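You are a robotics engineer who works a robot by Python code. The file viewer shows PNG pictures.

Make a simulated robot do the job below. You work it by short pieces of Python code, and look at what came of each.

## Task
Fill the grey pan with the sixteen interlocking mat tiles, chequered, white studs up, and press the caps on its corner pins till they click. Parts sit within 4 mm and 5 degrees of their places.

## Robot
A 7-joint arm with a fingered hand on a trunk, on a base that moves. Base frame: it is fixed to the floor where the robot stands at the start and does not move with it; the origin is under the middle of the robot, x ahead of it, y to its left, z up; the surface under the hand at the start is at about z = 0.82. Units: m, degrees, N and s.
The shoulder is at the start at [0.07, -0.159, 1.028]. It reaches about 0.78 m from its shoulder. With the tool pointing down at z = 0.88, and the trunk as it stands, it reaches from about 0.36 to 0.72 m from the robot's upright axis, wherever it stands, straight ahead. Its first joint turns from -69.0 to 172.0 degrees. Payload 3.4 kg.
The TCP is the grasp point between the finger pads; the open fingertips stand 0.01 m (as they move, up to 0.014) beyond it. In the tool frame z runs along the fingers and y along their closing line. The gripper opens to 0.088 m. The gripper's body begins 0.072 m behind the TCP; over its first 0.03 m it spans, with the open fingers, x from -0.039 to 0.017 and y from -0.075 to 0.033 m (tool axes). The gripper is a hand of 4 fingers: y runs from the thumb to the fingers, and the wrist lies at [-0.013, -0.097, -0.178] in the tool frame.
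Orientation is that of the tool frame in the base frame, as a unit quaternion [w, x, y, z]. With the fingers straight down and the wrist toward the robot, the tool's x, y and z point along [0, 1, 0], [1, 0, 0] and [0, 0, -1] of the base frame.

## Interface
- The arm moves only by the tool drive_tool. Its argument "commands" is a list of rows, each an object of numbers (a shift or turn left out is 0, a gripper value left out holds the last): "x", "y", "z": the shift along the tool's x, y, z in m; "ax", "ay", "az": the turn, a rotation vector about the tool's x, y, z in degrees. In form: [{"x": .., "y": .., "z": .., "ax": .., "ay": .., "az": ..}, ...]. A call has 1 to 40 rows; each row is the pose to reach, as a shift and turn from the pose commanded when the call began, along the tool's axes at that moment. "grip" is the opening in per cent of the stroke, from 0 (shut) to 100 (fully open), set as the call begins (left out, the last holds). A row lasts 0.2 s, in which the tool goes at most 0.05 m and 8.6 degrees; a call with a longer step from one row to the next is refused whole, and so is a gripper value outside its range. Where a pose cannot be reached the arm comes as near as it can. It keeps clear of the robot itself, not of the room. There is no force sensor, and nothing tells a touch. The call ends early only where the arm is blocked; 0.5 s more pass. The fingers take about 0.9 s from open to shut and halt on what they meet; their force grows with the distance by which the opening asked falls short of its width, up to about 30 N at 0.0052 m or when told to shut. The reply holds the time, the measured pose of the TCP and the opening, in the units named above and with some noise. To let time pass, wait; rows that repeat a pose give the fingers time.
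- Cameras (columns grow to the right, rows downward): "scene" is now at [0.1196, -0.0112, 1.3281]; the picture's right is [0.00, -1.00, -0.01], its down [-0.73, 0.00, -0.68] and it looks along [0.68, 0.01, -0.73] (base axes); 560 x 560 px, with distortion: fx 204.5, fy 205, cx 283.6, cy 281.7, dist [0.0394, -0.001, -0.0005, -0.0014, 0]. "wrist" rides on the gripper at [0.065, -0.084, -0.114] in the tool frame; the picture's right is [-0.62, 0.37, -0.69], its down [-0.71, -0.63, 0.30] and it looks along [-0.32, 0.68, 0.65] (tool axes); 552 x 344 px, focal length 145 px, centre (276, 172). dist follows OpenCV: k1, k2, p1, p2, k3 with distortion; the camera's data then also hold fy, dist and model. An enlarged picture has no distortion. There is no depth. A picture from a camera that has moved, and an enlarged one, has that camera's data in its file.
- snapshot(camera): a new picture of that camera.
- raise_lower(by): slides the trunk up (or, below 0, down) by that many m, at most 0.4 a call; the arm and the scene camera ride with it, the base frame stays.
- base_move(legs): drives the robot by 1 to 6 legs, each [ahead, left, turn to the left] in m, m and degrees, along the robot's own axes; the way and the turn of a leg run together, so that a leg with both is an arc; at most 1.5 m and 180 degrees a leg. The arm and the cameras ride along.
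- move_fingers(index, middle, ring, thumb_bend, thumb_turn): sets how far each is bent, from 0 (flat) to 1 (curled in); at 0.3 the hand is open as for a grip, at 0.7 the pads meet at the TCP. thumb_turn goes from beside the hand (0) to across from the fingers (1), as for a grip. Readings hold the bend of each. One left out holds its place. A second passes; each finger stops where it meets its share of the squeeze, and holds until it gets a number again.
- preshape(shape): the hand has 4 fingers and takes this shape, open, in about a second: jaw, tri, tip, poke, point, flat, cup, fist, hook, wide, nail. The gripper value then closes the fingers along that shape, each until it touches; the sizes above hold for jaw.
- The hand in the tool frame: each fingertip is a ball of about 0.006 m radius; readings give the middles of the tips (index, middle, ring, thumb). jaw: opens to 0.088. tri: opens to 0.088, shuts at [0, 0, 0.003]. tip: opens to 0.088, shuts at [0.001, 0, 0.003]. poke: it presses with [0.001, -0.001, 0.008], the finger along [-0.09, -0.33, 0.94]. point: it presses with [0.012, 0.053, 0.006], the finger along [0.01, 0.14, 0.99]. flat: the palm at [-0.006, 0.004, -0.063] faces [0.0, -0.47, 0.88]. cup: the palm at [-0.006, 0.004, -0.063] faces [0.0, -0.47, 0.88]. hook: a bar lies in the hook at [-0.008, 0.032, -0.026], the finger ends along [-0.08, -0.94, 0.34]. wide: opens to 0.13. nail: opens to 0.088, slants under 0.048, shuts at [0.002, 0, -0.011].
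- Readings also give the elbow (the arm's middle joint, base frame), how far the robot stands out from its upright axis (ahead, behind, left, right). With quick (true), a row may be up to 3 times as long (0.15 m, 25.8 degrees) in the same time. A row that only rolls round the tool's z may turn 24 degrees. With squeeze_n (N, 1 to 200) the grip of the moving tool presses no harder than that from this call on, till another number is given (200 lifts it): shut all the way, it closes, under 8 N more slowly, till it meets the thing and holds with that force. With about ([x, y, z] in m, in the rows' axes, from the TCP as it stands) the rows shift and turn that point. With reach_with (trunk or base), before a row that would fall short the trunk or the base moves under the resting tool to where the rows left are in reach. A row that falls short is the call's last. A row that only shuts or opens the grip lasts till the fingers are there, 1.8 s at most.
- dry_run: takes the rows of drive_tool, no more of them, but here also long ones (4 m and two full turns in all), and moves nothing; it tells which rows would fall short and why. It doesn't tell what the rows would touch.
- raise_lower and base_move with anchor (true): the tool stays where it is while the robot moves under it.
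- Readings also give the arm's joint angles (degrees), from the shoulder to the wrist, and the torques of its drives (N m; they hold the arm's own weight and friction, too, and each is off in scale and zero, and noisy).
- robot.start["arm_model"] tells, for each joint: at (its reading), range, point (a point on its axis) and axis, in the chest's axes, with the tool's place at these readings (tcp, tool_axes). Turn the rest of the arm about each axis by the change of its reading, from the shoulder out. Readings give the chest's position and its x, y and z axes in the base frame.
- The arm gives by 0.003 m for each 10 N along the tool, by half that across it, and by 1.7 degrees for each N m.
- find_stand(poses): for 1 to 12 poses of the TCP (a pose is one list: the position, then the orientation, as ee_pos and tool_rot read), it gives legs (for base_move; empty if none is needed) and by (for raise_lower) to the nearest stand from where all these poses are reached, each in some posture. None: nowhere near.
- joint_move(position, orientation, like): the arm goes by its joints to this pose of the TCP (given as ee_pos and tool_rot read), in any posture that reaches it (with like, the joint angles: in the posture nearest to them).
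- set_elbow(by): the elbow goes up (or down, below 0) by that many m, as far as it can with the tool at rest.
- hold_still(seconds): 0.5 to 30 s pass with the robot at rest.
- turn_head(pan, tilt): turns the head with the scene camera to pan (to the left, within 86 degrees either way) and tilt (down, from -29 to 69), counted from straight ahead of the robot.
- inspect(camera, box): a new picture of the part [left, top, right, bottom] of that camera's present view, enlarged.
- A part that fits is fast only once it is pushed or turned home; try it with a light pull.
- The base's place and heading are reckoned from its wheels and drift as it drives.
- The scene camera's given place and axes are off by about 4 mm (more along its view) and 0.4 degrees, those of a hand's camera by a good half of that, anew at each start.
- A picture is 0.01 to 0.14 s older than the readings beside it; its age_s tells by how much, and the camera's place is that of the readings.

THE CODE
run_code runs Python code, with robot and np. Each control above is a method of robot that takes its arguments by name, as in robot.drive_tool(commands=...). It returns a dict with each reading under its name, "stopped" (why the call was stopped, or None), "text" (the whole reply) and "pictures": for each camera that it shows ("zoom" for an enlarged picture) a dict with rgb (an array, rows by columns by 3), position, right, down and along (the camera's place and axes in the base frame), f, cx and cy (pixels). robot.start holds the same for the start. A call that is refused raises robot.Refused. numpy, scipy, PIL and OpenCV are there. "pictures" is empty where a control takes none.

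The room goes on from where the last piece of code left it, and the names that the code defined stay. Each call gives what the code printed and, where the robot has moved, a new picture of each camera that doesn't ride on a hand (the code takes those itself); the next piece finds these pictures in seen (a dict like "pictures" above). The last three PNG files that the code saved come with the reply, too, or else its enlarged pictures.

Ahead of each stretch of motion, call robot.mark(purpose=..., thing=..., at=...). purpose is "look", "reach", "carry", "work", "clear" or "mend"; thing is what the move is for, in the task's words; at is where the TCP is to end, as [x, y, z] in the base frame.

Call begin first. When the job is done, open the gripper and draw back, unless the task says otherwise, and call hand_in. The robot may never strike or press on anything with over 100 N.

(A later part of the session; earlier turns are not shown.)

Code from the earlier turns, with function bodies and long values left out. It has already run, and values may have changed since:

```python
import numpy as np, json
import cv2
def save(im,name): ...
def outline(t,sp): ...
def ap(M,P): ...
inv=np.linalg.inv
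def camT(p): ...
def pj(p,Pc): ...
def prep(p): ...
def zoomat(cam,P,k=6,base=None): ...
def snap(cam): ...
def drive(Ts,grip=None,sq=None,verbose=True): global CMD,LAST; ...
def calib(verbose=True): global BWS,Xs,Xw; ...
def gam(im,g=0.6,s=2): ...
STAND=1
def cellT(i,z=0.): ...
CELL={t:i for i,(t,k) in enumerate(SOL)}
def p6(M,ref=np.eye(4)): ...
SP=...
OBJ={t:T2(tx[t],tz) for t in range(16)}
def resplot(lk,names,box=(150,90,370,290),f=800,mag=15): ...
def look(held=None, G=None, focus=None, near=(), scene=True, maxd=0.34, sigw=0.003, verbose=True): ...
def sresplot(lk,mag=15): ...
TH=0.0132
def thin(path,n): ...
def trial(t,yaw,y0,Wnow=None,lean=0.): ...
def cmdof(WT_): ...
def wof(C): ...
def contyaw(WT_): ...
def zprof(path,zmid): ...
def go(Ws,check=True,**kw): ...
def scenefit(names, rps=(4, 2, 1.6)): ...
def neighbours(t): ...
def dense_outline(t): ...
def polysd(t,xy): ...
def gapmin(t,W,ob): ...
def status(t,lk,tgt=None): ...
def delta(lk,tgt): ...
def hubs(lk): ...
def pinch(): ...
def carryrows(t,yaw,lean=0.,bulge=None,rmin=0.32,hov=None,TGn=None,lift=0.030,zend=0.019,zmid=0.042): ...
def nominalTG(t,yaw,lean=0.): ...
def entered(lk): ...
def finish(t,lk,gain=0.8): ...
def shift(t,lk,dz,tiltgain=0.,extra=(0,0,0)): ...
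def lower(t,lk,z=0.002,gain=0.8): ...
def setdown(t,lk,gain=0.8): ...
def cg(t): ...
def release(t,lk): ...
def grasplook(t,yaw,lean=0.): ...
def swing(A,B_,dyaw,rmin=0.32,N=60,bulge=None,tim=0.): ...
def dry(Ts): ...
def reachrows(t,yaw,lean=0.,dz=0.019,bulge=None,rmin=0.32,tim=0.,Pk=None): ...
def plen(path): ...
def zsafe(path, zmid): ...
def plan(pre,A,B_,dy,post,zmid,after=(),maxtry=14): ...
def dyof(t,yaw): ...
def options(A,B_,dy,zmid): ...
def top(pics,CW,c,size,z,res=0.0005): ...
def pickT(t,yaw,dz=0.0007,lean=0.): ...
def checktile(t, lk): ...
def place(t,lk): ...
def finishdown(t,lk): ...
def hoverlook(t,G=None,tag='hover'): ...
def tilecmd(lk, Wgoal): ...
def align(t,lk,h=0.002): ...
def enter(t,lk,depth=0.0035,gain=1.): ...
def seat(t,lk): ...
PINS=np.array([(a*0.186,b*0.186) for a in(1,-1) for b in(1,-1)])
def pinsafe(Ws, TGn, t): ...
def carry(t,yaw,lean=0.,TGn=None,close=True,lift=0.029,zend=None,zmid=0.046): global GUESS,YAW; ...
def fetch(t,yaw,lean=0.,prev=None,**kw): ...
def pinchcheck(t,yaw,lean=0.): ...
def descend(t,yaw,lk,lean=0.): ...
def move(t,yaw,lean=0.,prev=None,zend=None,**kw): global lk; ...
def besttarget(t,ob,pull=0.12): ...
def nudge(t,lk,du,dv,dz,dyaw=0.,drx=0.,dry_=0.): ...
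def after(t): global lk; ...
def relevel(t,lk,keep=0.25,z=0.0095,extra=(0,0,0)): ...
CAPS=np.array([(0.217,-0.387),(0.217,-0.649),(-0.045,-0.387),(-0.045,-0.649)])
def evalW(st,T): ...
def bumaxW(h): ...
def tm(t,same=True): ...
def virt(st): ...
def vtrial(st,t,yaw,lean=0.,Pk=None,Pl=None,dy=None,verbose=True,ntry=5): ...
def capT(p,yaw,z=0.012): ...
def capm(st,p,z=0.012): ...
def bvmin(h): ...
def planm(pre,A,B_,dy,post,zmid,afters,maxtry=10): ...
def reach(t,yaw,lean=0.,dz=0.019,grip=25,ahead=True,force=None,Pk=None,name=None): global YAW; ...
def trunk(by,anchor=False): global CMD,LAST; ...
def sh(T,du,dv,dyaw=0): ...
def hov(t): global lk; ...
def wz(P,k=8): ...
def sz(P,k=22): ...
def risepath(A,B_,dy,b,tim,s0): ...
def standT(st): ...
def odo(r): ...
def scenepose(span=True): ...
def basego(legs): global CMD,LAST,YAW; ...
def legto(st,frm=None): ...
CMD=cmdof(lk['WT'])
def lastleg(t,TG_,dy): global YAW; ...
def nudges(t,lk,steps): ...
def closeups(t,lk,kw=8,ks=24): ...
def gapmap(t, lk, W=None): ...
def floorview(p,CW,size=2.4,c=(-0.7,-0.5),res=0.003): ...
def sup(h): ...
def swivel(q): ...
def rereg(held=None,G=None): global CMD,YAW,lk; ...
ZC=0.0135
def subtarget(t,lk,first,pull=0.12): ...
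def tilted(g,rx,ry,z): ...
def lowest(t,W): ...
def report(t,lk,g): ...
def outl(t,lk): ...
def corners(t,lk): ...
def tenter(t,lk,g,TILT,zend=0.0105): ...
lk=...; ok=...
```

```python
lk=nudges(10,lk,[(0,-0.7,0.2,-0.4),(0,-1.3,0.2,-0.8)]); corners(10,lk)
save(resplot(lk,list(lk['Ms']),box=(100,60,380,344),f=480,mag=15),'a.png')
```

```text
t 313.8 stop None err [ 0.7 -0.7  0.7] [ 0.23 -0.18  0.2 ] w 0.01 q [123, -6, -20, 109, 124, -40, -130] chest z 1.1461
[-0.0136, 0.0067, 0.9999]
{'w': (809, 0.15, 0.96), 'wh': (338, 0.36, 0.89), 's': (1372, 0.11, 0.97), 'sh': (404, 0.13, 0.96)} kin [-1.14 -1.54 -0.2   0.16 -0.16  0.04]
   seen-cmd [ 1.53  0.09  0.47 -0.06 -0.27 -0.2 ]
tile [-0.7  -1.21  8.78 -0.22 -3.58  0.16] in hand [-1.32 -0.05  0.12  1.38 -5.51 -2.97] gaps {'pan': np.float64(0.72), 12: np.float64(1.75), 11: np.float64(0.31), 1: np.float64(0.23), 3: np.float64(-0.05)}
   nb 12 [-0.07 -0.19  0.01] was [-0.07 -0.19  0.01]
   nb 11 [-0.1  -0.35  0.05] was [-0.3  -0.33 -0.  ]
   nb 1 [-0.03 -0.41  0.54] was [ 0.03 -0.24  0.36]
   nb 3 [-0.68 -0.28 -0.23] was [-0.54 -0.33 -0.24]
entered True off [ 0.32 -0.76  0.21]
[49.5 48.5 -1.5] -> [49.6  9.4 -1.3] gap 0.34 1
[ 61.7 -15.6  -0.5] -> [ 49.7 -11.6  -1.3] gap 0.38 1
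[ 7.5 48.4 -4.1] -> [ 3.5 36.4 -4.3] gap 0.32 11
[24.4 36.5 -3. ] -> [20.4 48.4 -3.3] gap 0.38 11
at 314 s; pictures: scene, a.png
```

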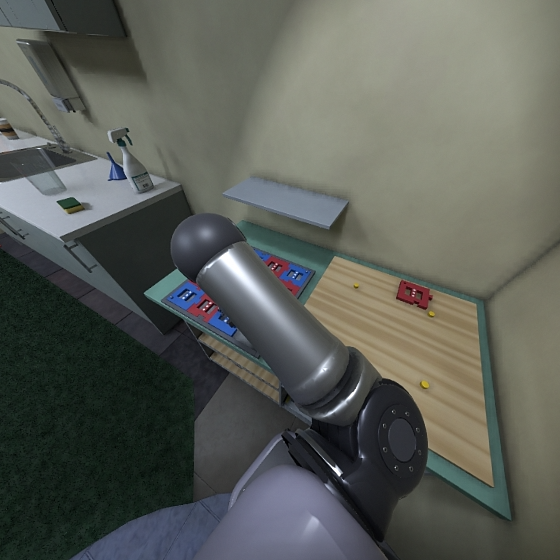

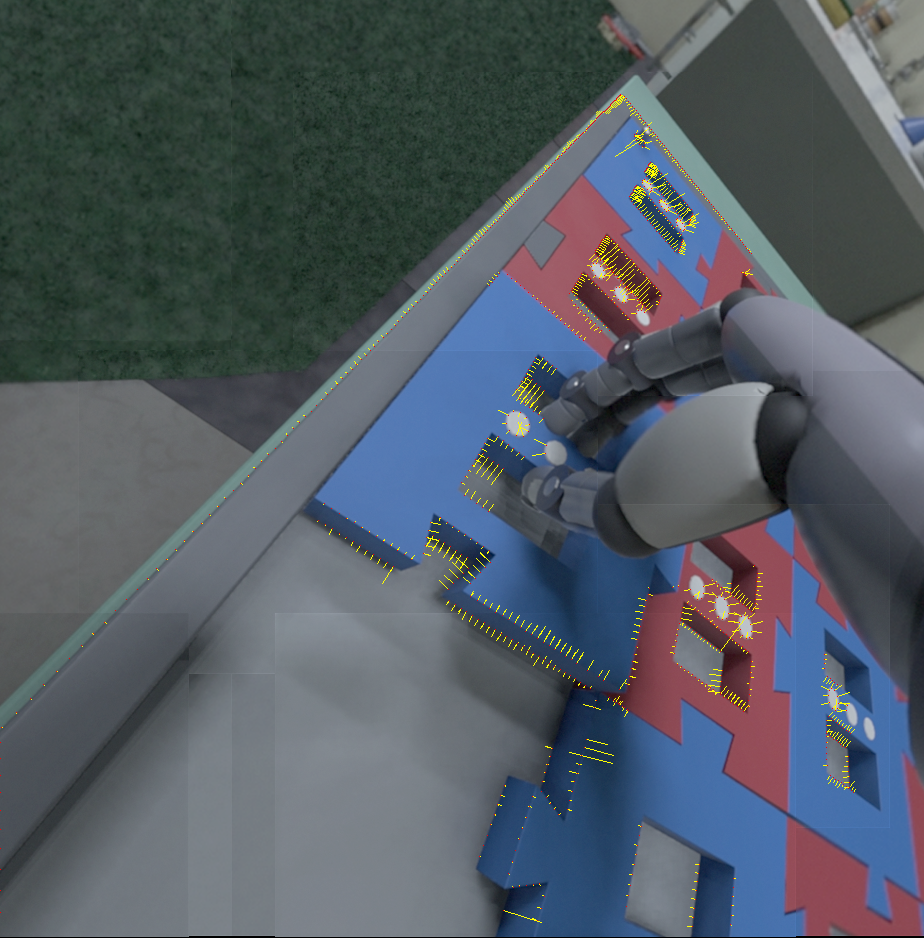

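```python
lk,ok=finishdown(10,lk)
if ok: after(10)
save(resplot(lk,list(lk['Ms']),box=(100,60,380,344),f=480,mag=15),'a.png')
```

```text
t 314.6 stop None err [ 0.5 -1.1  2.1] [ 0.17 -0.28 -0.24] w 0.0104 q [121, -2, -20, 106, 120, -41, -127] chest z 1.1461
[-0.0137, 0.0064, 0.9999]
{'w': (784, 0.18, 0.97), 'wh': (344, 0.16, 0.95), 's': (1393, 0.11, 0.99), 'sh': (446, 0.15, 0.94)} kin [ 0.13 -0.61  1.02  0.07 -0.11  0.03]
   seen-cmd [ 1.26 -1.15  1.36 -0.09 -0.22  0.29]
tile [-0.25 -0.98  0.34 -0.49  0.69  0.3 ] in hand [-1.32  0.03  0.43  1.79 -4.76 -3.  ] gaps {'pan': np.float64(0.09), 12: np.float64(1.87), 11: np.float64(-0.04), 1: np.float64(0.43), 3: np.float64(0.4)}
   nb 12 [-0.07 -0.19  0.01] was [-0.07 -0.19  0.01]
   nb 11 [-0.17 -0.32  0.04] was [-0.3  -0.33 -0.  ]
   nb 1 [-0.1  -0.45  0.66] was [ 0.03 -0.24  0.36]
   nb 3 [-0.61 -0.34 -0.18] was [-0.54 -0.33 -0.24]
t 315.8 stop None err [ 0.3 -1.3  2.5] [-0.04 -0.14 -0.37] w 0.0209 q [121, -2, -20, 106, 120, -41, -127] chest z 1.1467
{'w': (773, 0.19, 0.97), 'wh': (330, 0.15, 0.96), 's': (1396, 0.11, 0.99), 'sh': (467, 0.16, 0.95)} kin [ 0.16 -0.52  0.89  0.08 -0.12  0.02]
tile [-0.25 -0.93  0.02 -0.16  0.25  0.15] in hand [-1.65  0.27  1.05  1.57 -5.23 -2.91] gaps {'pan': np.float64(0.31), 12: np.float64(1.71), 11: np.float64(0.18), 1: np.float64(0.43), 3: np.float64(0.43)}
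   nb 12 [-0.07 -0.19  0.01] was [-0.07 -0.19  0.01]
   nb 11 [-0.17 -0.33  0.05] was [-0.17 -0.32  0.04]
   nb 1 [-0.13 -0.43  0.68] was [-0.1  -0.45  0.66]
   nb 3 [-0.63 -0.35 -0.21] was [-0.61 -0.34 -0.18]
at 316 s; pictures: scene, a.png
```

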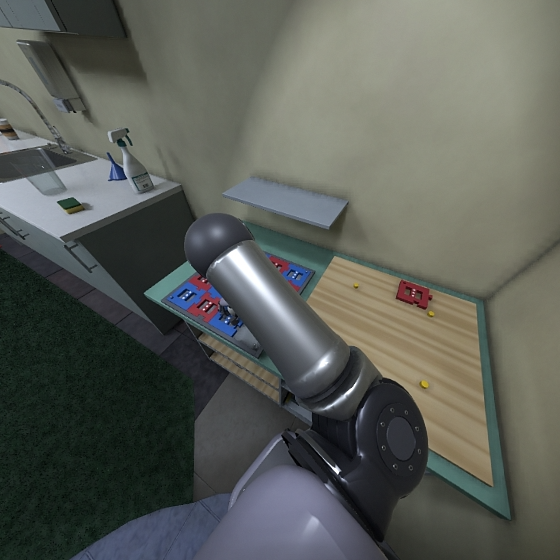

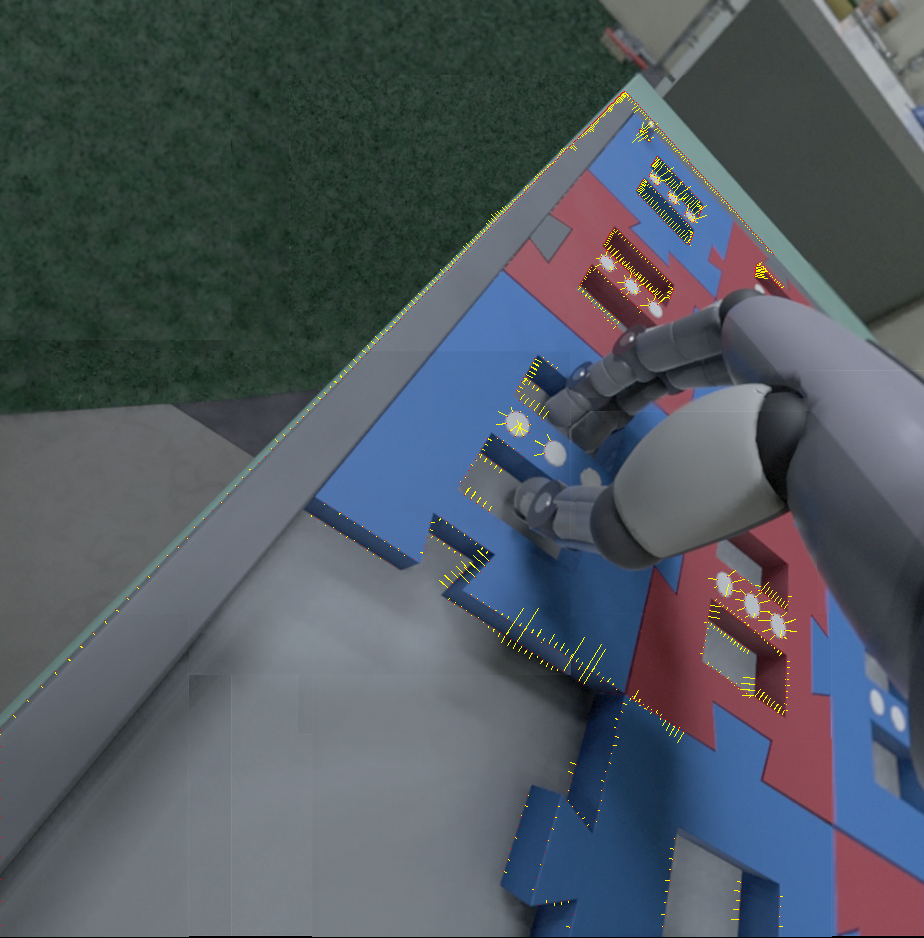

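```python
YAW=contyaw(wof(CMD)); lk=move(2,-90,7,prev=[10,3])
```

```text
path bulge -0.06 timing 0 rows 26 clear [0.099 0.038 0.191]
t 322.5 stop None err [-0.5 -2.   0.2] [ 0.58  0.9  -0.59] w 0.0224 q [121, 76, -28, 38, 134, 59, -67] chest z 1.1466
10 (3, 2) [-0.26 -0.82  0.08] (295, 0.14, 1.0)
3 (2, 3) [-0.54 -0.34 -0.25] (297, 0.09, 1.0)
{'w': (352, 0.18, 0.97)} kin [ 0.4  -0.82 -0.74  0.04  0.03 -0.  ]
   seen-cmd [ 0.39 -0.39  0.35  0.66 -0.95  0.62]
hover error [-0.11  0.61 -0.05  0.66 -0.95  0.62]
tile 2 [-0.   -0.   -0.01] (514, 0.13, 0.98) 284
t 323.6 stop None err [-1.6 -0.2  2.9] [ 0.12  1.45 -0.85] w 0.0225 q [104, 77, -12, 33, 135, 60, -67] chest z 1.146
[-0.0136, 0.0052, 0.9999]
t 324.9 stop None err [-2.3 -0.1  0.8] [ 0.34  1.44 -0.72] w 0.0105 q [104, 77, -12, 33, 135, 60, -67] chest z 1.1459
[[0.0079, 0.0119, 0.0024], [-0.006, 0.0107, 0.0029], [-0.0214, -0.0044, -0.0495], [-0.0002, -0.0123, 0.0018]] [-0.0134, 0.0047, 0.9999]
Traceback (most recent call last):
  File "code78", line 11, in move
    lk=fetch(t,yaw,lean,prev=prev,grip=24,**kw); TG_=pinchcheck(t,yaw,lean)
                                                     ~~~~~~~~~~^^^^^^^^^^^^
  File "code76", line 3, in pinchcheck
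    pinch(); TGn=nominalTG(t,yaw,lean); lk=look(t,inv(Xn@Xw)@TGn,scene=False); TG_=Xn@Xw@lk['G']; e=p6(TG_,TGn); print('in hand after pinch',e)
                                           ~~~~^^^^^^^^^^^^^^^^^^^^^^^^^^^^^^
  File "code40", line 62, in look
    cw['w']=search(lo,MS('w'),st,14,cw['w']@Tm(p=tcp),[sigw,sigw,0.0015,.004,.004,.005],0.004,handmask,maxd+0.1)@cw['w']
            ~~~~~~^^^^^^^^^^^^^^^^^^^^^^^^^^^^^^^^^^^^^^^^^^^^^^^^^^^^^^^^^^^^^^^^^^^^^^^^^^^^^^^^^^^^^^^^^^^^^^
  File "code40", line 42, in search
    J=np.concatenate(J);S=np.concatenate(S);Wt=np.concatenate(Wt); k=Wt.max(1)>0; J,S,Wt=J[k],S[k],Wt[k]
ValueError: need at least one array to concatenate
at 325 s; pictures: scene, 3921_zoom.png, 3922_zoom.png, 3923_zoom.png
```

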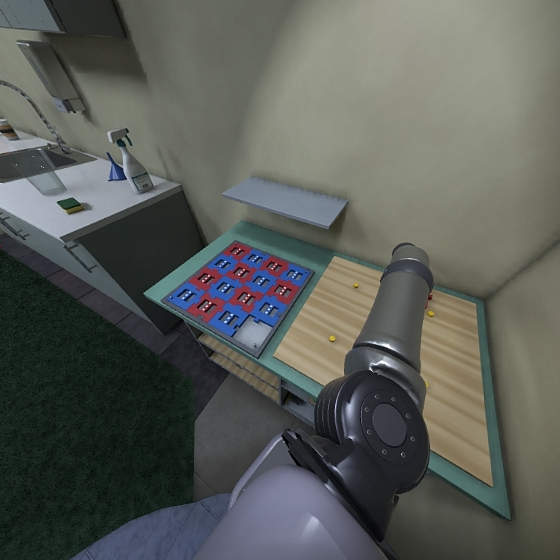

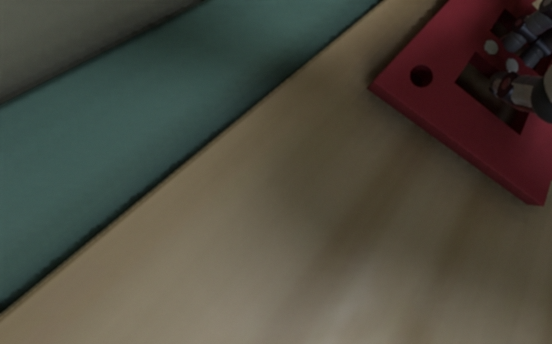

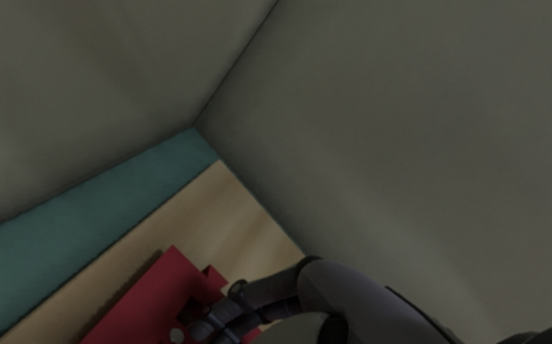

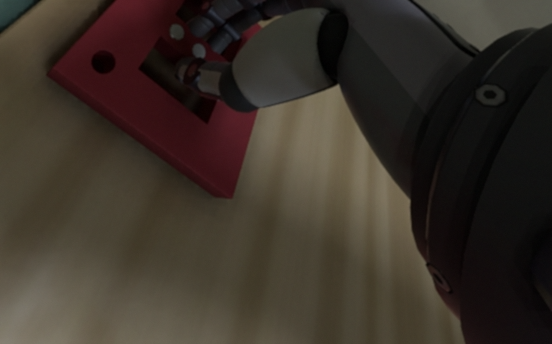

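```python
lk=look(scene=False); TGn=nominalTG(2,-90,7); TG_=inv(lk['WT'])@OBJ[2]; print('in hand',p6(TG_,TGn),lk['q'])
o,cws,Cs=scenefit([10,3,1,9]); 
bS=snap('scene'); PINPIC=[zoomat('scene',ap(BWS[STAND],np.r_[p,0.003]),16,bS) for p in (PINS[3],PINS[1],CAPS[2],CAPS[0])]; PINCW=cws
save(np.vstack([np.hstack([gam(z['rgb'],0.7,1) for z in PINPIC[:2]]),np.hstack([gam(z['rgb'],0.7,1) for z in PINPIC[2:]])]),'a.png')
print(SP)
```

```text
{'w': (205, 0.17, 0.95)} kin [ 0.14 -1.82  1.59  0.02  0.05 -0.  ]
in hand [ 2.01  0.19  1.08  0.3  -0.54  0.18] {'w': (205, 0.17, 0.95)}
10 (3, 2) [-0.26 -0.76  0.09] (295, 0.15, 1.0)
3 (2, 3) [-0.52 -0.35 -0.24] (297, 0.09, 1.0)
1 (2, 2) [ 0.08 -0.33  0.41] (195, 0.1, 1.0)
9 (1, 3) [-0.38 -0.45  0.24] (195, 0.13, 1.0)
{'h': 0.04965, 'wl': 0.022, 'w0': 0.008, 'w1': 0.029, 'off': 0.014000000000000002, 'td': 0.012, 'sd': 0.012, 'Tw1': 0.014558823529411766, 'Tw0': 0.010490196078431373, 'Tn1': 0.009558823529411765, 'Tn0': 0.005490196078431373, 'Sw1': 0.015470588235294118, 'Sw0': 0.011450980392156864, 'Sn1': 0.010470588235294119, 'Sn0': 0.006450980392156863, 'ho': 0.036, 'hr': np.float64(0.004913874623029268), 'ss': 0.016, 'sr': np.float64(0.004203940585933798), 'th': 0.0132, 'pi': 0.2004, 'po': np.float64(0.21370324435033058), 'P': 0.1, 'pd': 0.012, 'Pw1': 0.014558823529411766, 'Pw0': 0.010490196078431373, 'Pn1': 0.009558823529411765, 'Pn0': 0.005490196078431373, 'ph': 0.0131, 'sz': np.float64(0.00036842501378119404)}
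at 325 s; pictures: a.png
```

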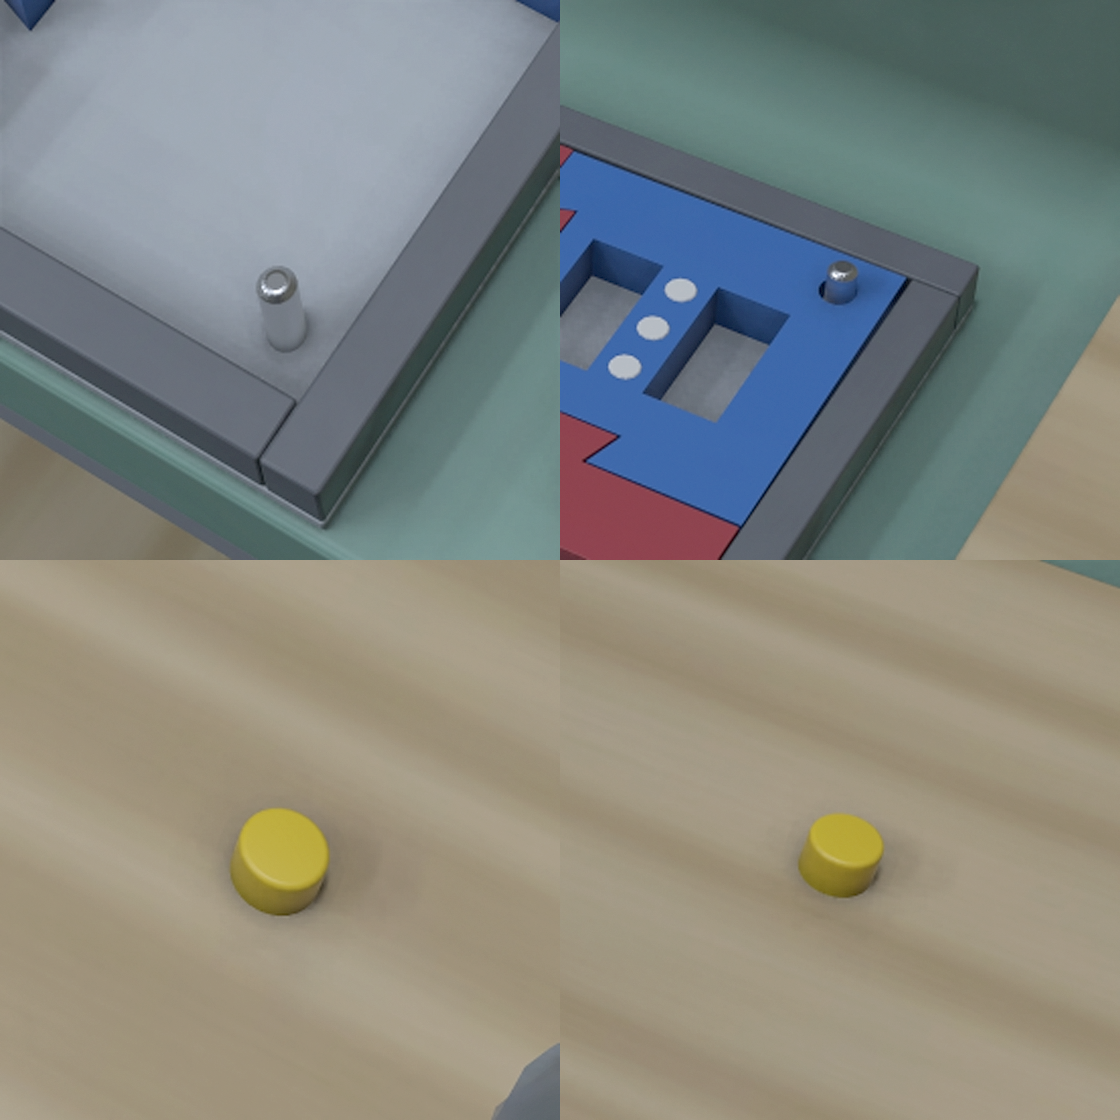

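```python
OBJ.update(o); TG2=TG_.copy(); TG2[2,3]-=0.0004
carry(2,-90,7,TGn=TG2,close=False); lk=hov(2)
```

```text
path bulge -0.03 timing 0 rows 27 clear [0.101 0.035 0.192]
over pins 0.0073
t 331.4 stop None err [ 1.7 -2.8  0.7] [-0.1  -0.06  0.1 ] w 0.0093 q [126, -7, -31, 127, 121, -58, -137] chest z 1.147
[[0.0065, 0.0112, 0.0029], [-0.006, 0.0107, 0.0029], [-0.0214, -0.004, -0.0546], [-0.0002, -0.0123, 0.0018]] [-0.0138, 0.0061, 0.9999]
{'w': (1205, 0.19, 0.96), 'wh': (368, 0.2, 0.91), 's': (1236, 0.12, 0.96), 'sh': (304, 0.05, 1.0)} kin [ 0.38 -0.95 -0.22  0.11 -0.02  0.06]
   seen-cmd [ 1.8  -1.18  0.45  0.07  0.08 -0.21]
tile [ 1.08 -0.07 28.38 -1.02 -1.64 -0.51] in hand [ 0.1   0.1   0.89  1.04 -1.72  0.43] gaps {'pan': np.float64(0.02), 1: np.float64(0.75), 3: np.float64(-1.44), 10: np.float64(-1.22)}
   nb 1 [ 0.08 -0.33  0.41] was [ 0.08 -0.33  0.41]
   nb 3 [-0.41 -0.47 -0.15] was [-0.52 -0.35 -0.24]
   nb 10 [-0.14 -0.91 -0.01] was [-0.26 -0.76  0.09]
target [-0.28 -0.46 -0.01] off [ 1.73  0.15 -0.5 ] {'pan': np.float64(0.28), 1: np.float64(1.49), 3: np.float64(0.45), 10: np.float64(0.25)}
at 331 s; pictures: scene, a.png
```

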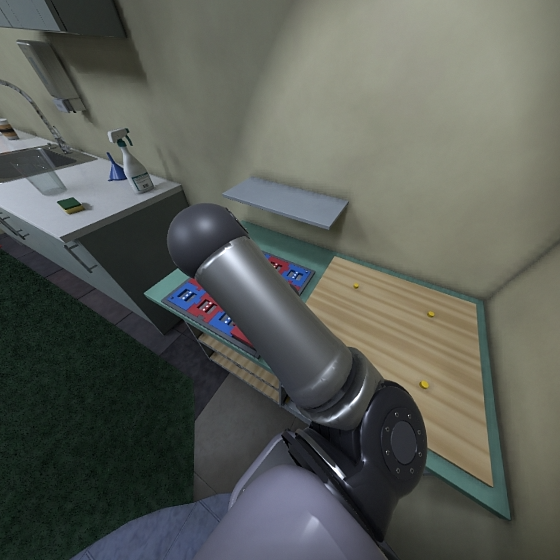

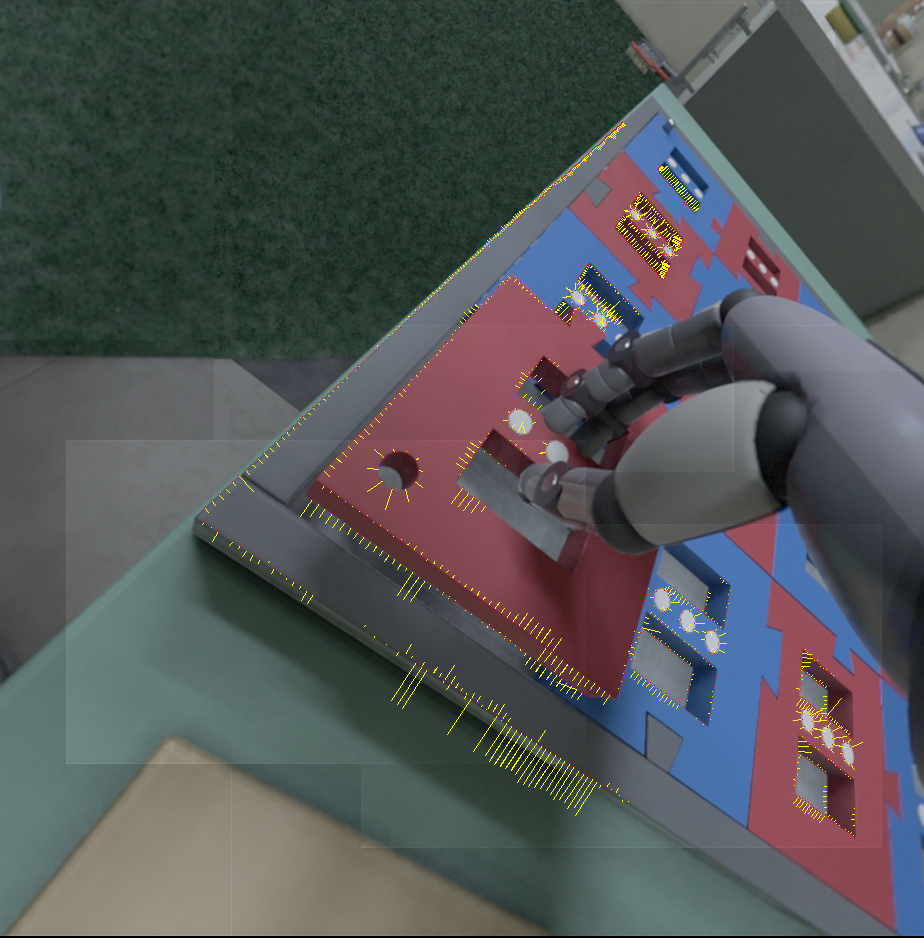

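```python
lk=align(2,lk,h=0.0022); print(np.round(delta(lk,besttarget(2,lk['ob'])),2)); corners(2,lk)
save(resplot(lk,list(lk['Ms']),box=(100,60,380,344),f=480,mag=15),'a.png')
```

```text
target [-0.28 -0.46 -0.01] off [ 1.73  0.15 -0.5 ]
t 332.5 stop None err [ 0.3 -1.4  1.6] [ 0.15 -0.06  0.34] w 0.0079 q [123, -5, -30, 125, 121, -59, -138] chest z 1.147
{'w': (1132, 0.2, 0.92), 'wh': (317, 0.2, 0.9), 's': (1404, 0.12, 0.97), 'sh': (306, 0.09, 1.0)} kin [-0.75 -1.4   0.88  0.02 -0.03  0.03]
   seen-cmd [ 1.2  -0.81  0.75 -0.3   0.01 -0.24]
tile [-0.54 -0.19 15.5  -0.16 -1.4   1.23] in hand [-0.26  0.    1.03  1.03 -3.03 -0.87] gaps {'pan': np.float64(-0.53), 1: np.float64(2.42), 3: np.float64(-0.69), 10: np.float64(-0.9)}
   nb 1 [ 0.08 -0.33  0.41] was [ 0.08 -0.33  0.41]
   nb 3 [-0.4  -0.38 -0.18] was [-0.52 -0.35 -0.24]
   nb 10 [-0.19 -0.84  0.08] was [-0.26 -0.76  0.09]
[0.12 0.19 1.17]
[-48.8 -50.9   1.2] -> [-50.9  48.3   0.9] gap -0.42 pan
[-50.9  48.3   0.9] -> [-20.8  49.    1.7] gap 0.57 10
[-20.8  49.    1.7] -> [-25.1  60.9   1.5] gap -0.54 10
[-25.1  60.9   1.5] -> [-6.  61.3  2. ] gap 0.28 10
[-9.8 49.2  1.9] -> [48.3 50.5  3.4] gap -0.82 10
[37.3  4.1  3.2] -> [49.2  8.4  3.5] gap -0.24 3
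[49.2  8.4  3.5] -> [ 50.5 -48.8   3.7] gap -0.57 3
[ 50.5 -48.8   3.7] -> [-48.8 -50.9   1.2] gap -0.44 pan
at 332 s; pictures: scene, a.png
```

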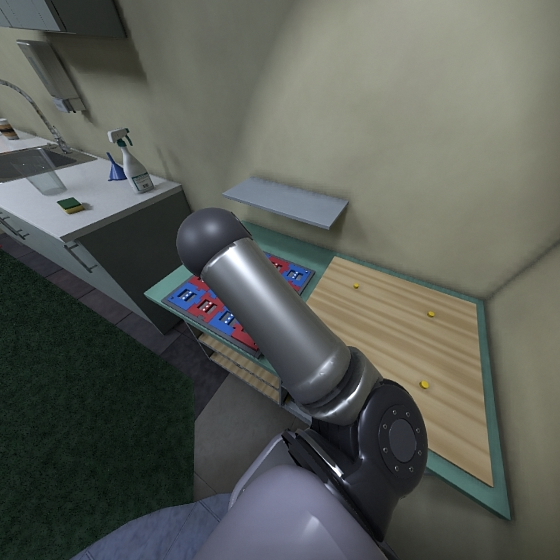

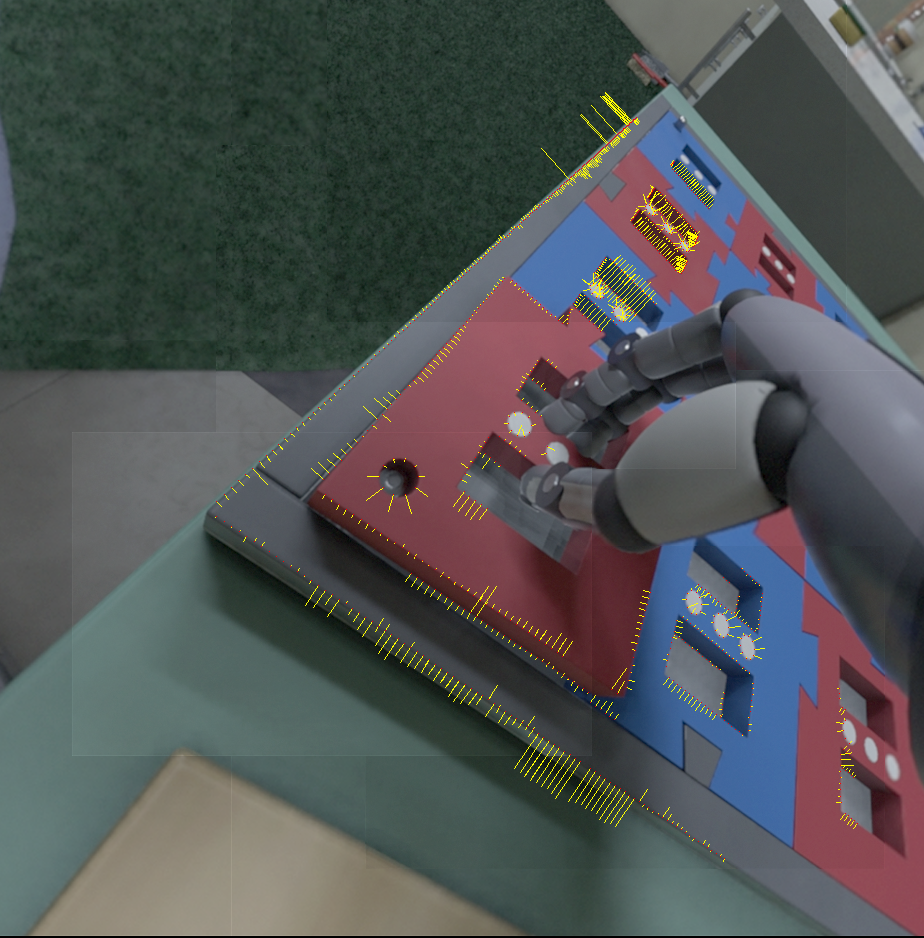

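```python
TILT=(-0.9,0.6); g=besttarget(2,lk['ob']); z=ZC+0.0013-lowest(2,tilted(g,*TILT,TH))
r=drive([tilecmd(lk,tilted(g,*TILT,z))]); lk=hoverlook(2,lk['G'],'align'); d=delta(lk,besttarget(2,lk['ob'])); print(np.round(d,2))
if abs(d[2])<0.5 and np.hypot(*d[:2])<1.0:
    g=besttarget(2,lk['ob']); lk=tenter(2,lk,g,TILT)
save(resplot(lk,list(lk['Ms']),box=(100,60,380,344),f=480,mag=15),'a.png')
```

```text
t 333.0 stop None err [ 0.1 -1.9  1.4] [-0.07 -0.19 -0.03] w 0.0079 q [124, -4, -30, 124, 120, -59, -136] chest z 1.147
{'w': (723, 0.2, 0.89), 'wh': (455, 0.3, 0.93), 's': (1528, 0.15, 0.97), 'sh': (503, 0.1, 0.99)} kin [ 0.69 -1.25 -0.43  0.21 -0.31 -0.14]
   seen-cmd [ 1.58 -0.96 -0.38  0.16 -0.36 -0.18]
tile [ 1.000e-02 -1.700e-01  1.507e+01 -6.400e-01  2.900e-01  3.000e-01] in hand [-0.36  0.02  1.04  1.09 -2.93 -1.06] gaps {'pan': np.float64(0.17), 1: np.float64(1.46), 3: np.float64(-0.16), 10: np.float64(-0.05)}
   nb 1 [ 0.08 -0.33  0.41] was [ 0.08 -0.33  0.41]
   nb 3 [-0.38 -0.6  -0.32] was [-0.52 -0.35 -0.24]
   nb 10 [-0.08 -0.95  0.16] was [-0.26 -0.76  0.09]
[0.3  0.18 0.24]
t 334.1 stop None err [ 0.1 -1.2  2.3] [-0.06 -0.02 -0.12] w 0.0079 q [123, -4, -30, 124, 120, -59, -136] chest z 1.1471
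[-0.014, 0.0058, 0.9999]
{'w': (781, 0.2, 0.9), 'wh': (381, 0.12, 0.95), 's': (1564, 0.15, 0.96), 'sh': (424, 0.11, 1.0)} kin [ 0.93 -0.56  0.82  0.26 -0.15 -0.06]
   seen-cmd [ 1.45 -0.42  2.16  0.11 -0.22 -0.02]
tile [-0.29  0.26 12.78  0.09 -0.71 -0.02] in hand [-0.3   0.07  0.72  0.37 -4.03 -0.91] gaps {'pan': np.float64(0.61), 1: np.float64(1.24), 3: np.float64(0.23), 10: np.float64(-0.71)}
   nb 1 [ 0.08 -0.33  0.41] was [ 0.08 -0.33  0.41]
   nb 3 [-0.11 -0.52 -0.35] was [-0.52 -0.35 -0.24]
   nb 10 [-0.09 -0.97  0.19] was [-0.26 -0.76  0.09]
entered False off [ 0.09  0.72 -0.18]
[-49.8  49.9  -1. ] -> [-19.6  49.9  -0.6] gap -0.71 10
[-23.7  61.9  -0.6] -> [-4.5 61.9 -0.4] gap -0.62 10
[-8.6 49.9 -0.5] -> [49.5 49.9  0.3] gap -0.56 10
[37.5  3.8  0.1] -> [49.5  7.8  0.2] gap 0.24 3
[49.5  7.8  0.2] -> [ 49.5 -49.4   0.1] gap 0.45 3
at 334 s; pictures: scene, a.png
```

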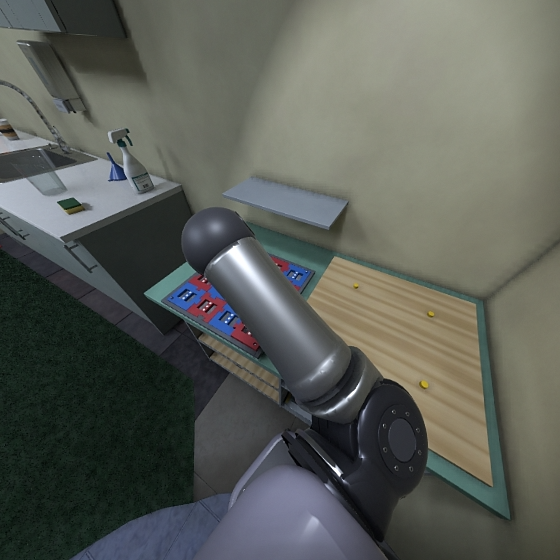

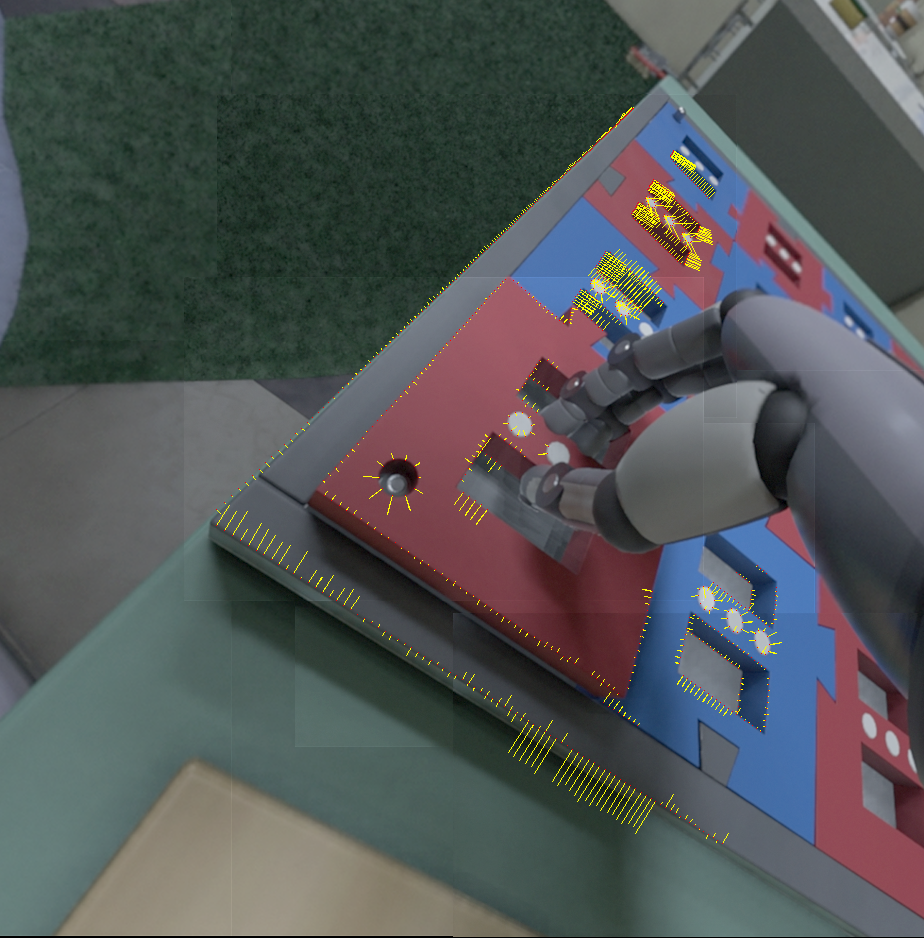

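```python
save(sresplot(lk),'c.png'); bW=prep(snap('wrist')); bS=snap('scene'); Cw=camT(bW); c=cellT(CELL[2])[:3,3]
ims=[gam(zoomat('wrist',ap(Cw@lk['CW'],c+np.array([d[0],d[1],0.003])),8,bW)['rgb'],0.55,1.2) for d in ((-0.035,0.055),(-0.045,-0.045),(0.04,-0.05),(0.05,-0.01))]
save(np.vstack([np.hstack(ims[:2]),np.hstack(ims[2:])]),'a.png')
ims=[gam(zoomat('scene',ap(camT(bS)@lk['cw']['s'],c+np.array([d[0],d[1],0.003])),24,bS)['rgb'],0.55,1.3) for d in ((-0.04,0.05),(-0.05,-0.03))]
save(np.hstack(ims),'b.png')
```

```text
at 334 s; pictures: c.png, a.png, b.png
```

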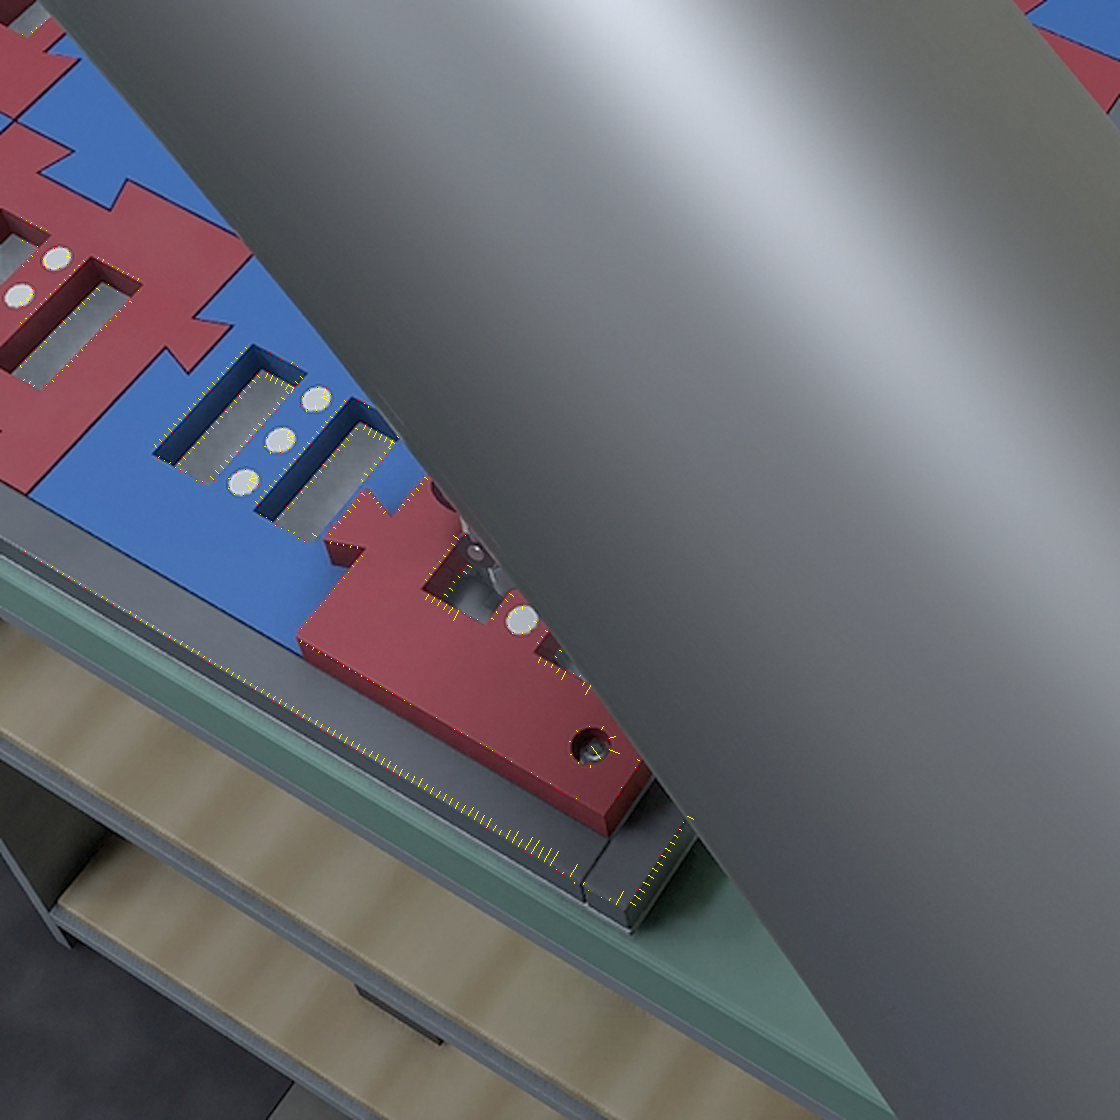

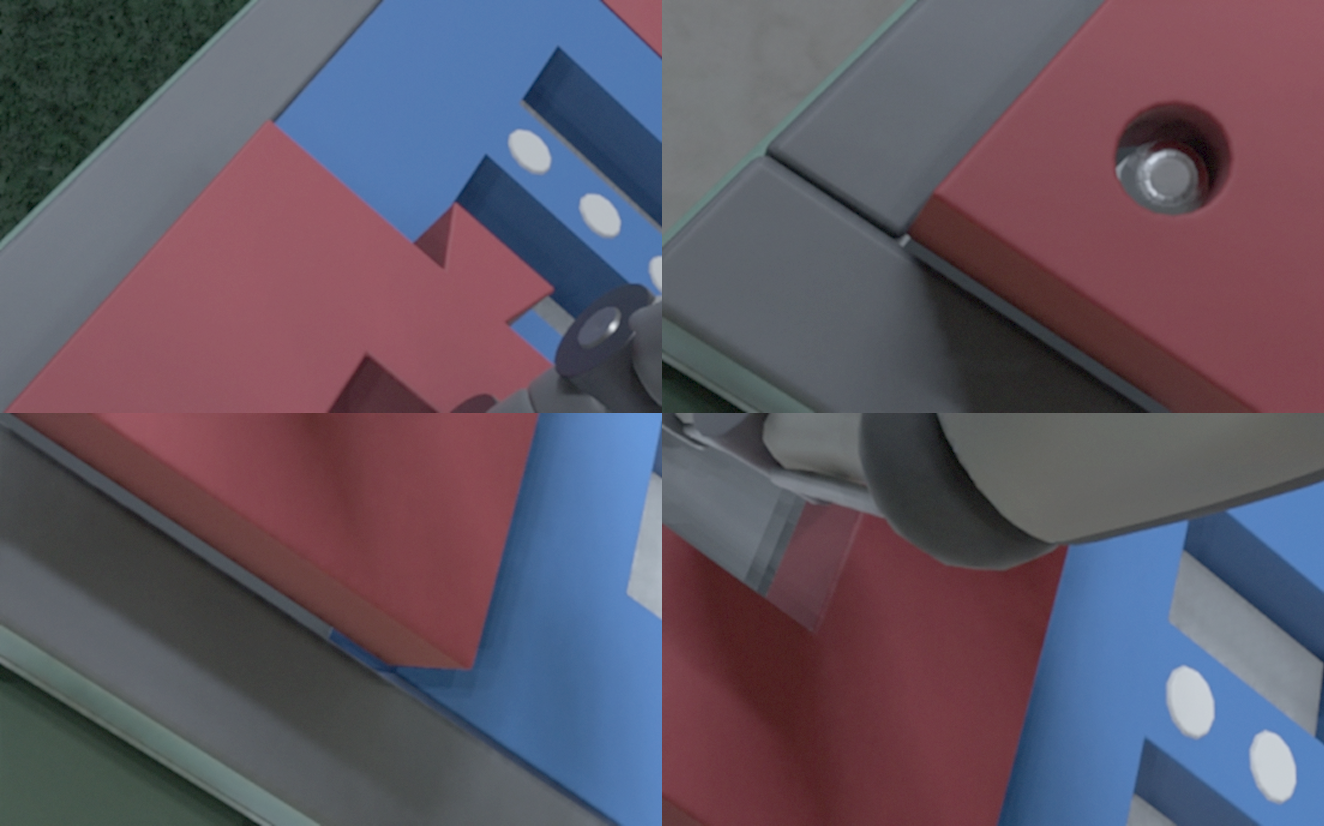

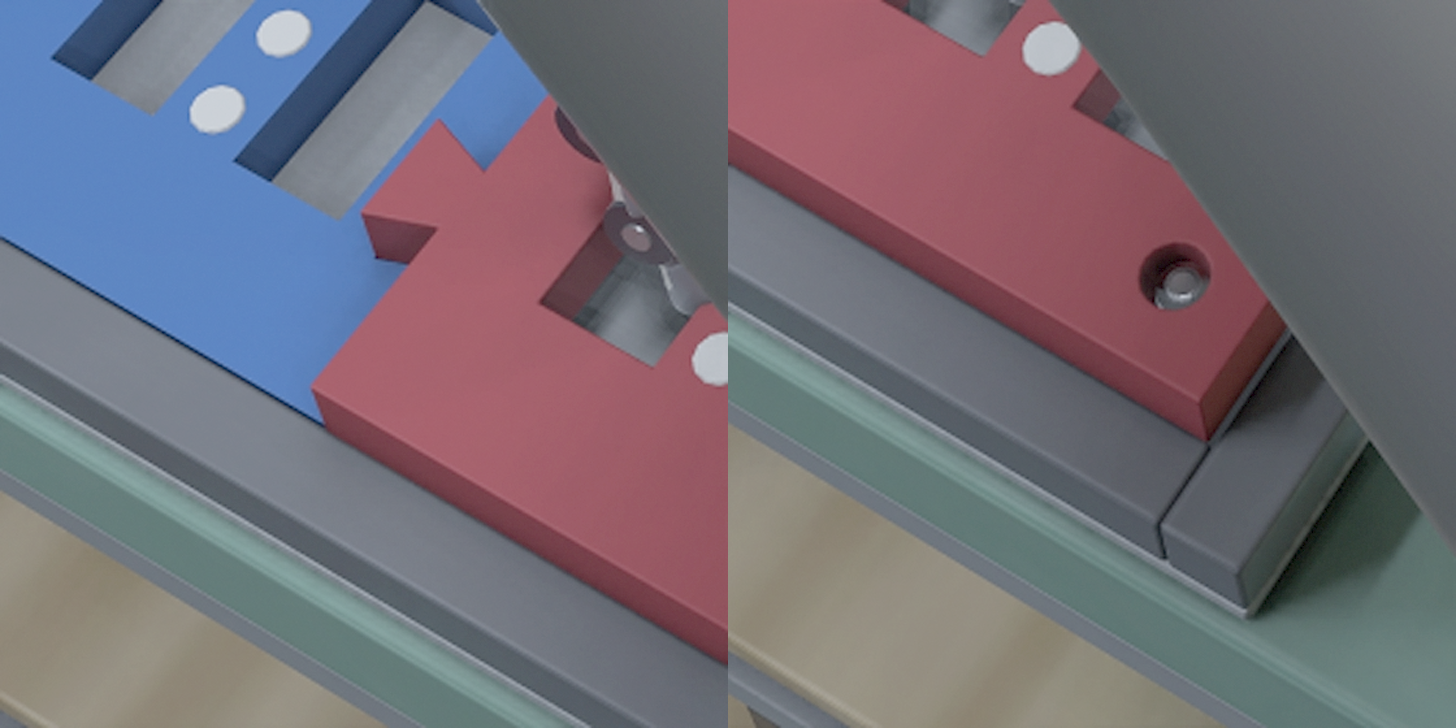

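```python
lk=nudges(2,lk,[(0,-0.5,0.7),(0,-1.0,0.7),(0,-1.4,0.6)]); corners(2,lk)
save(resplot(lk,list(lk['Ms']),box=(100,60,380,344),f=480,mag=15),'a.png')
```

```text
t 334.8 stop None err [0.3 0.1 1.7] [-0.06 -0.02 -0.12] w 0.0079 q [123, -4, -30, 124, 120, -59, -136] chest z 1.147
[-0.0137, 0.0061, 0.9999]
{'w': (801, 0.2, 0.89), 'wh': (375, 0.14, 0.95), 's': (1559, 0.15, 0.96), 'sh': (423, 0.12, 1.0)} kin [ 0.93 -0.49  0.79  0.27 -0.14 -0.09]
   seen-cmd [ 1.53  0.86  1.46  0.12 -0.23 -0.05]
tile [-0.07  0.26 12.55  0.14 -0.92  0.02] in hand [-0.45  0.2   0.82  0.34 -4.22 -0.98] gaps {'pan': np.float64(0.88), 1: np.float64(1.01), 3: np.float64(0.11), 10: np.float64(-0.69)}
   nb 1 [ 0.08 -0.33  0.41] was [ 0.08 -0.33  0.41]
   nb 3 [-0.12 -0.52 -0.38] was [-0.52 -0.35 -0.24]
   nb 10 [-0.07 -0.95  0.19] was [-0.26 -0.76  0.09]
entered False off [ 0.36  0.73 -0.14]
[-49.5  49.9  -1.3] -> [-19.4  49.9  -0.8] gap -0.69 10
[-23.4  61.9  -0.9] -> [-4.3 61.9 -0.6] gap -0.61 10
[-8.4 49.9 -0.7] -> [49.8 50.   0.3] gap -0.56 10
[37.8 24.8  0. ] -> [37.8  3.8 -0. ] gap 0.51 3
[37.8  3.8 -0. ] -> [49.8  7.9  0.2] gap 0.29 3
[49.8  7.9  0.2] -> [ 49.8 -49.3   0. ] gap 0.14 3
at 335 s; pictures: scene, a.png
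```

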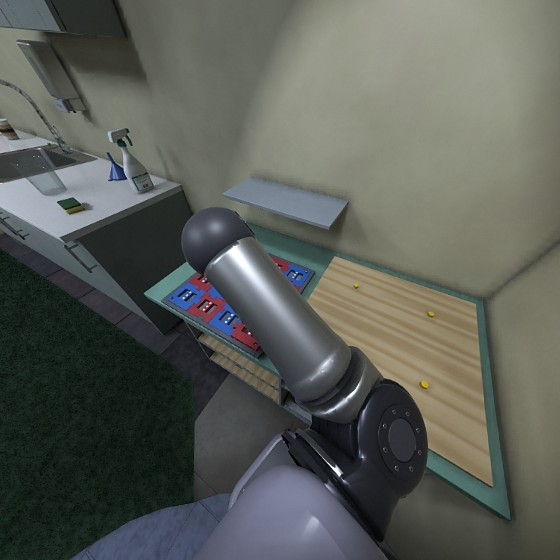

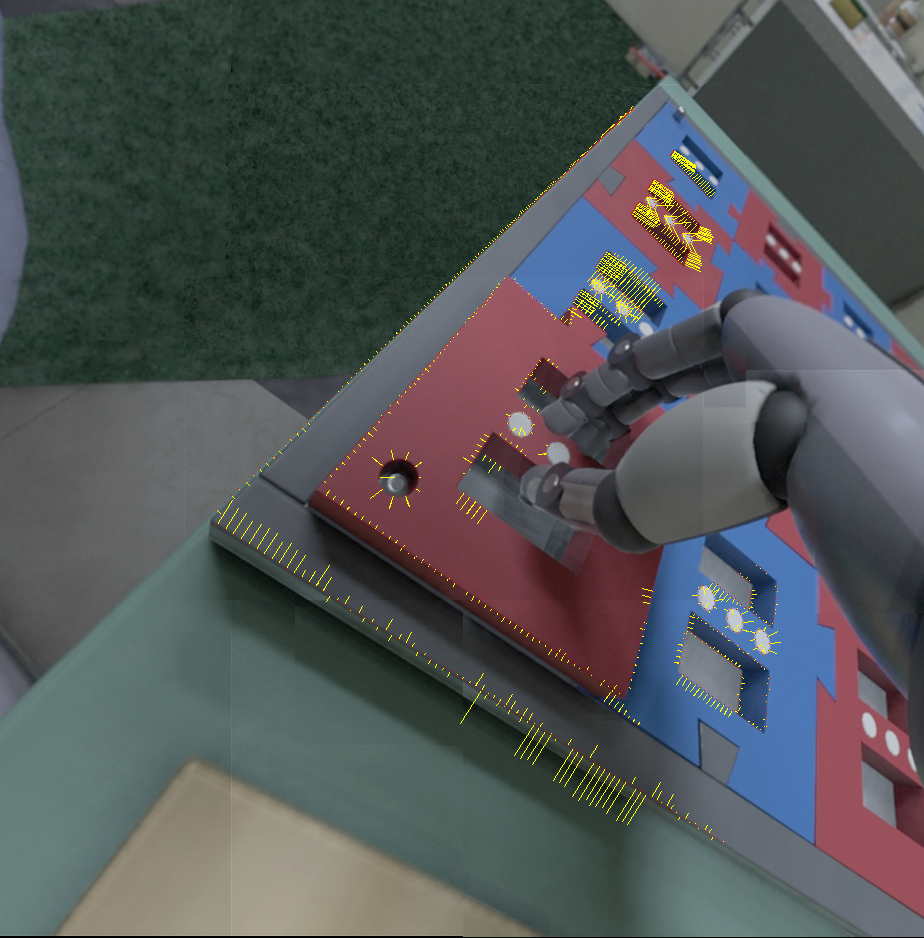

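```python
def overlay(p,CWc,objs,sc=1.6):
    im=gam(p['rgb'],0.55,sc).copy()
    for M,t,zz,col in objs:
        L=outline(t,SP); P=ap(CWc@M,np.c_[L,np.full(len(L),zz)]); uv=pj(p,P); uv=(uv+0.5)*sc-0.5
        cv2.polylines(im,[np.round(uv*16).astype(np.int32)],True,col,1,cv2.LINE_AA,4)
    return im
bW=prep(snap('wrist')); bS=snap('scene'); Cw=camT(bW)
ob=[(lk['W'],2,0,(0,255,0)),(lk['W'],2,-TH,(255,255,0)),(lk['ob'][10],10,0,(0,255,255)),(lk['ob'][3],3,0,(0,255,255))]
ims=[overlay(zoomat('scene',ap(camT(bS)@lk['cw']['s'],c+np.array([d[0],d[1],0.005])),36,bS),lk['cw']['s'],ob,1.5) for d in ((-0.03,0.055),(-0.045,-0.04))]
save(np.hstack(ims),'b.png')
ims=[overlay(zoomat('wrist',ap(Cw@lk['CW'],c+np.array([d[0],d[1],0.003])),10,bW),lk['CW'],ob,1.4) for d in ((-0.025,0.055),(-0.045,-0.045),(0.045,-0.05),(-0.0,0.1))]
save(np.vstack([np.hstack(ims[:2]),np.hstack(ims[2:])]),'a.png')
```

```text
at 335 s; pictures: b.png, a.png
```

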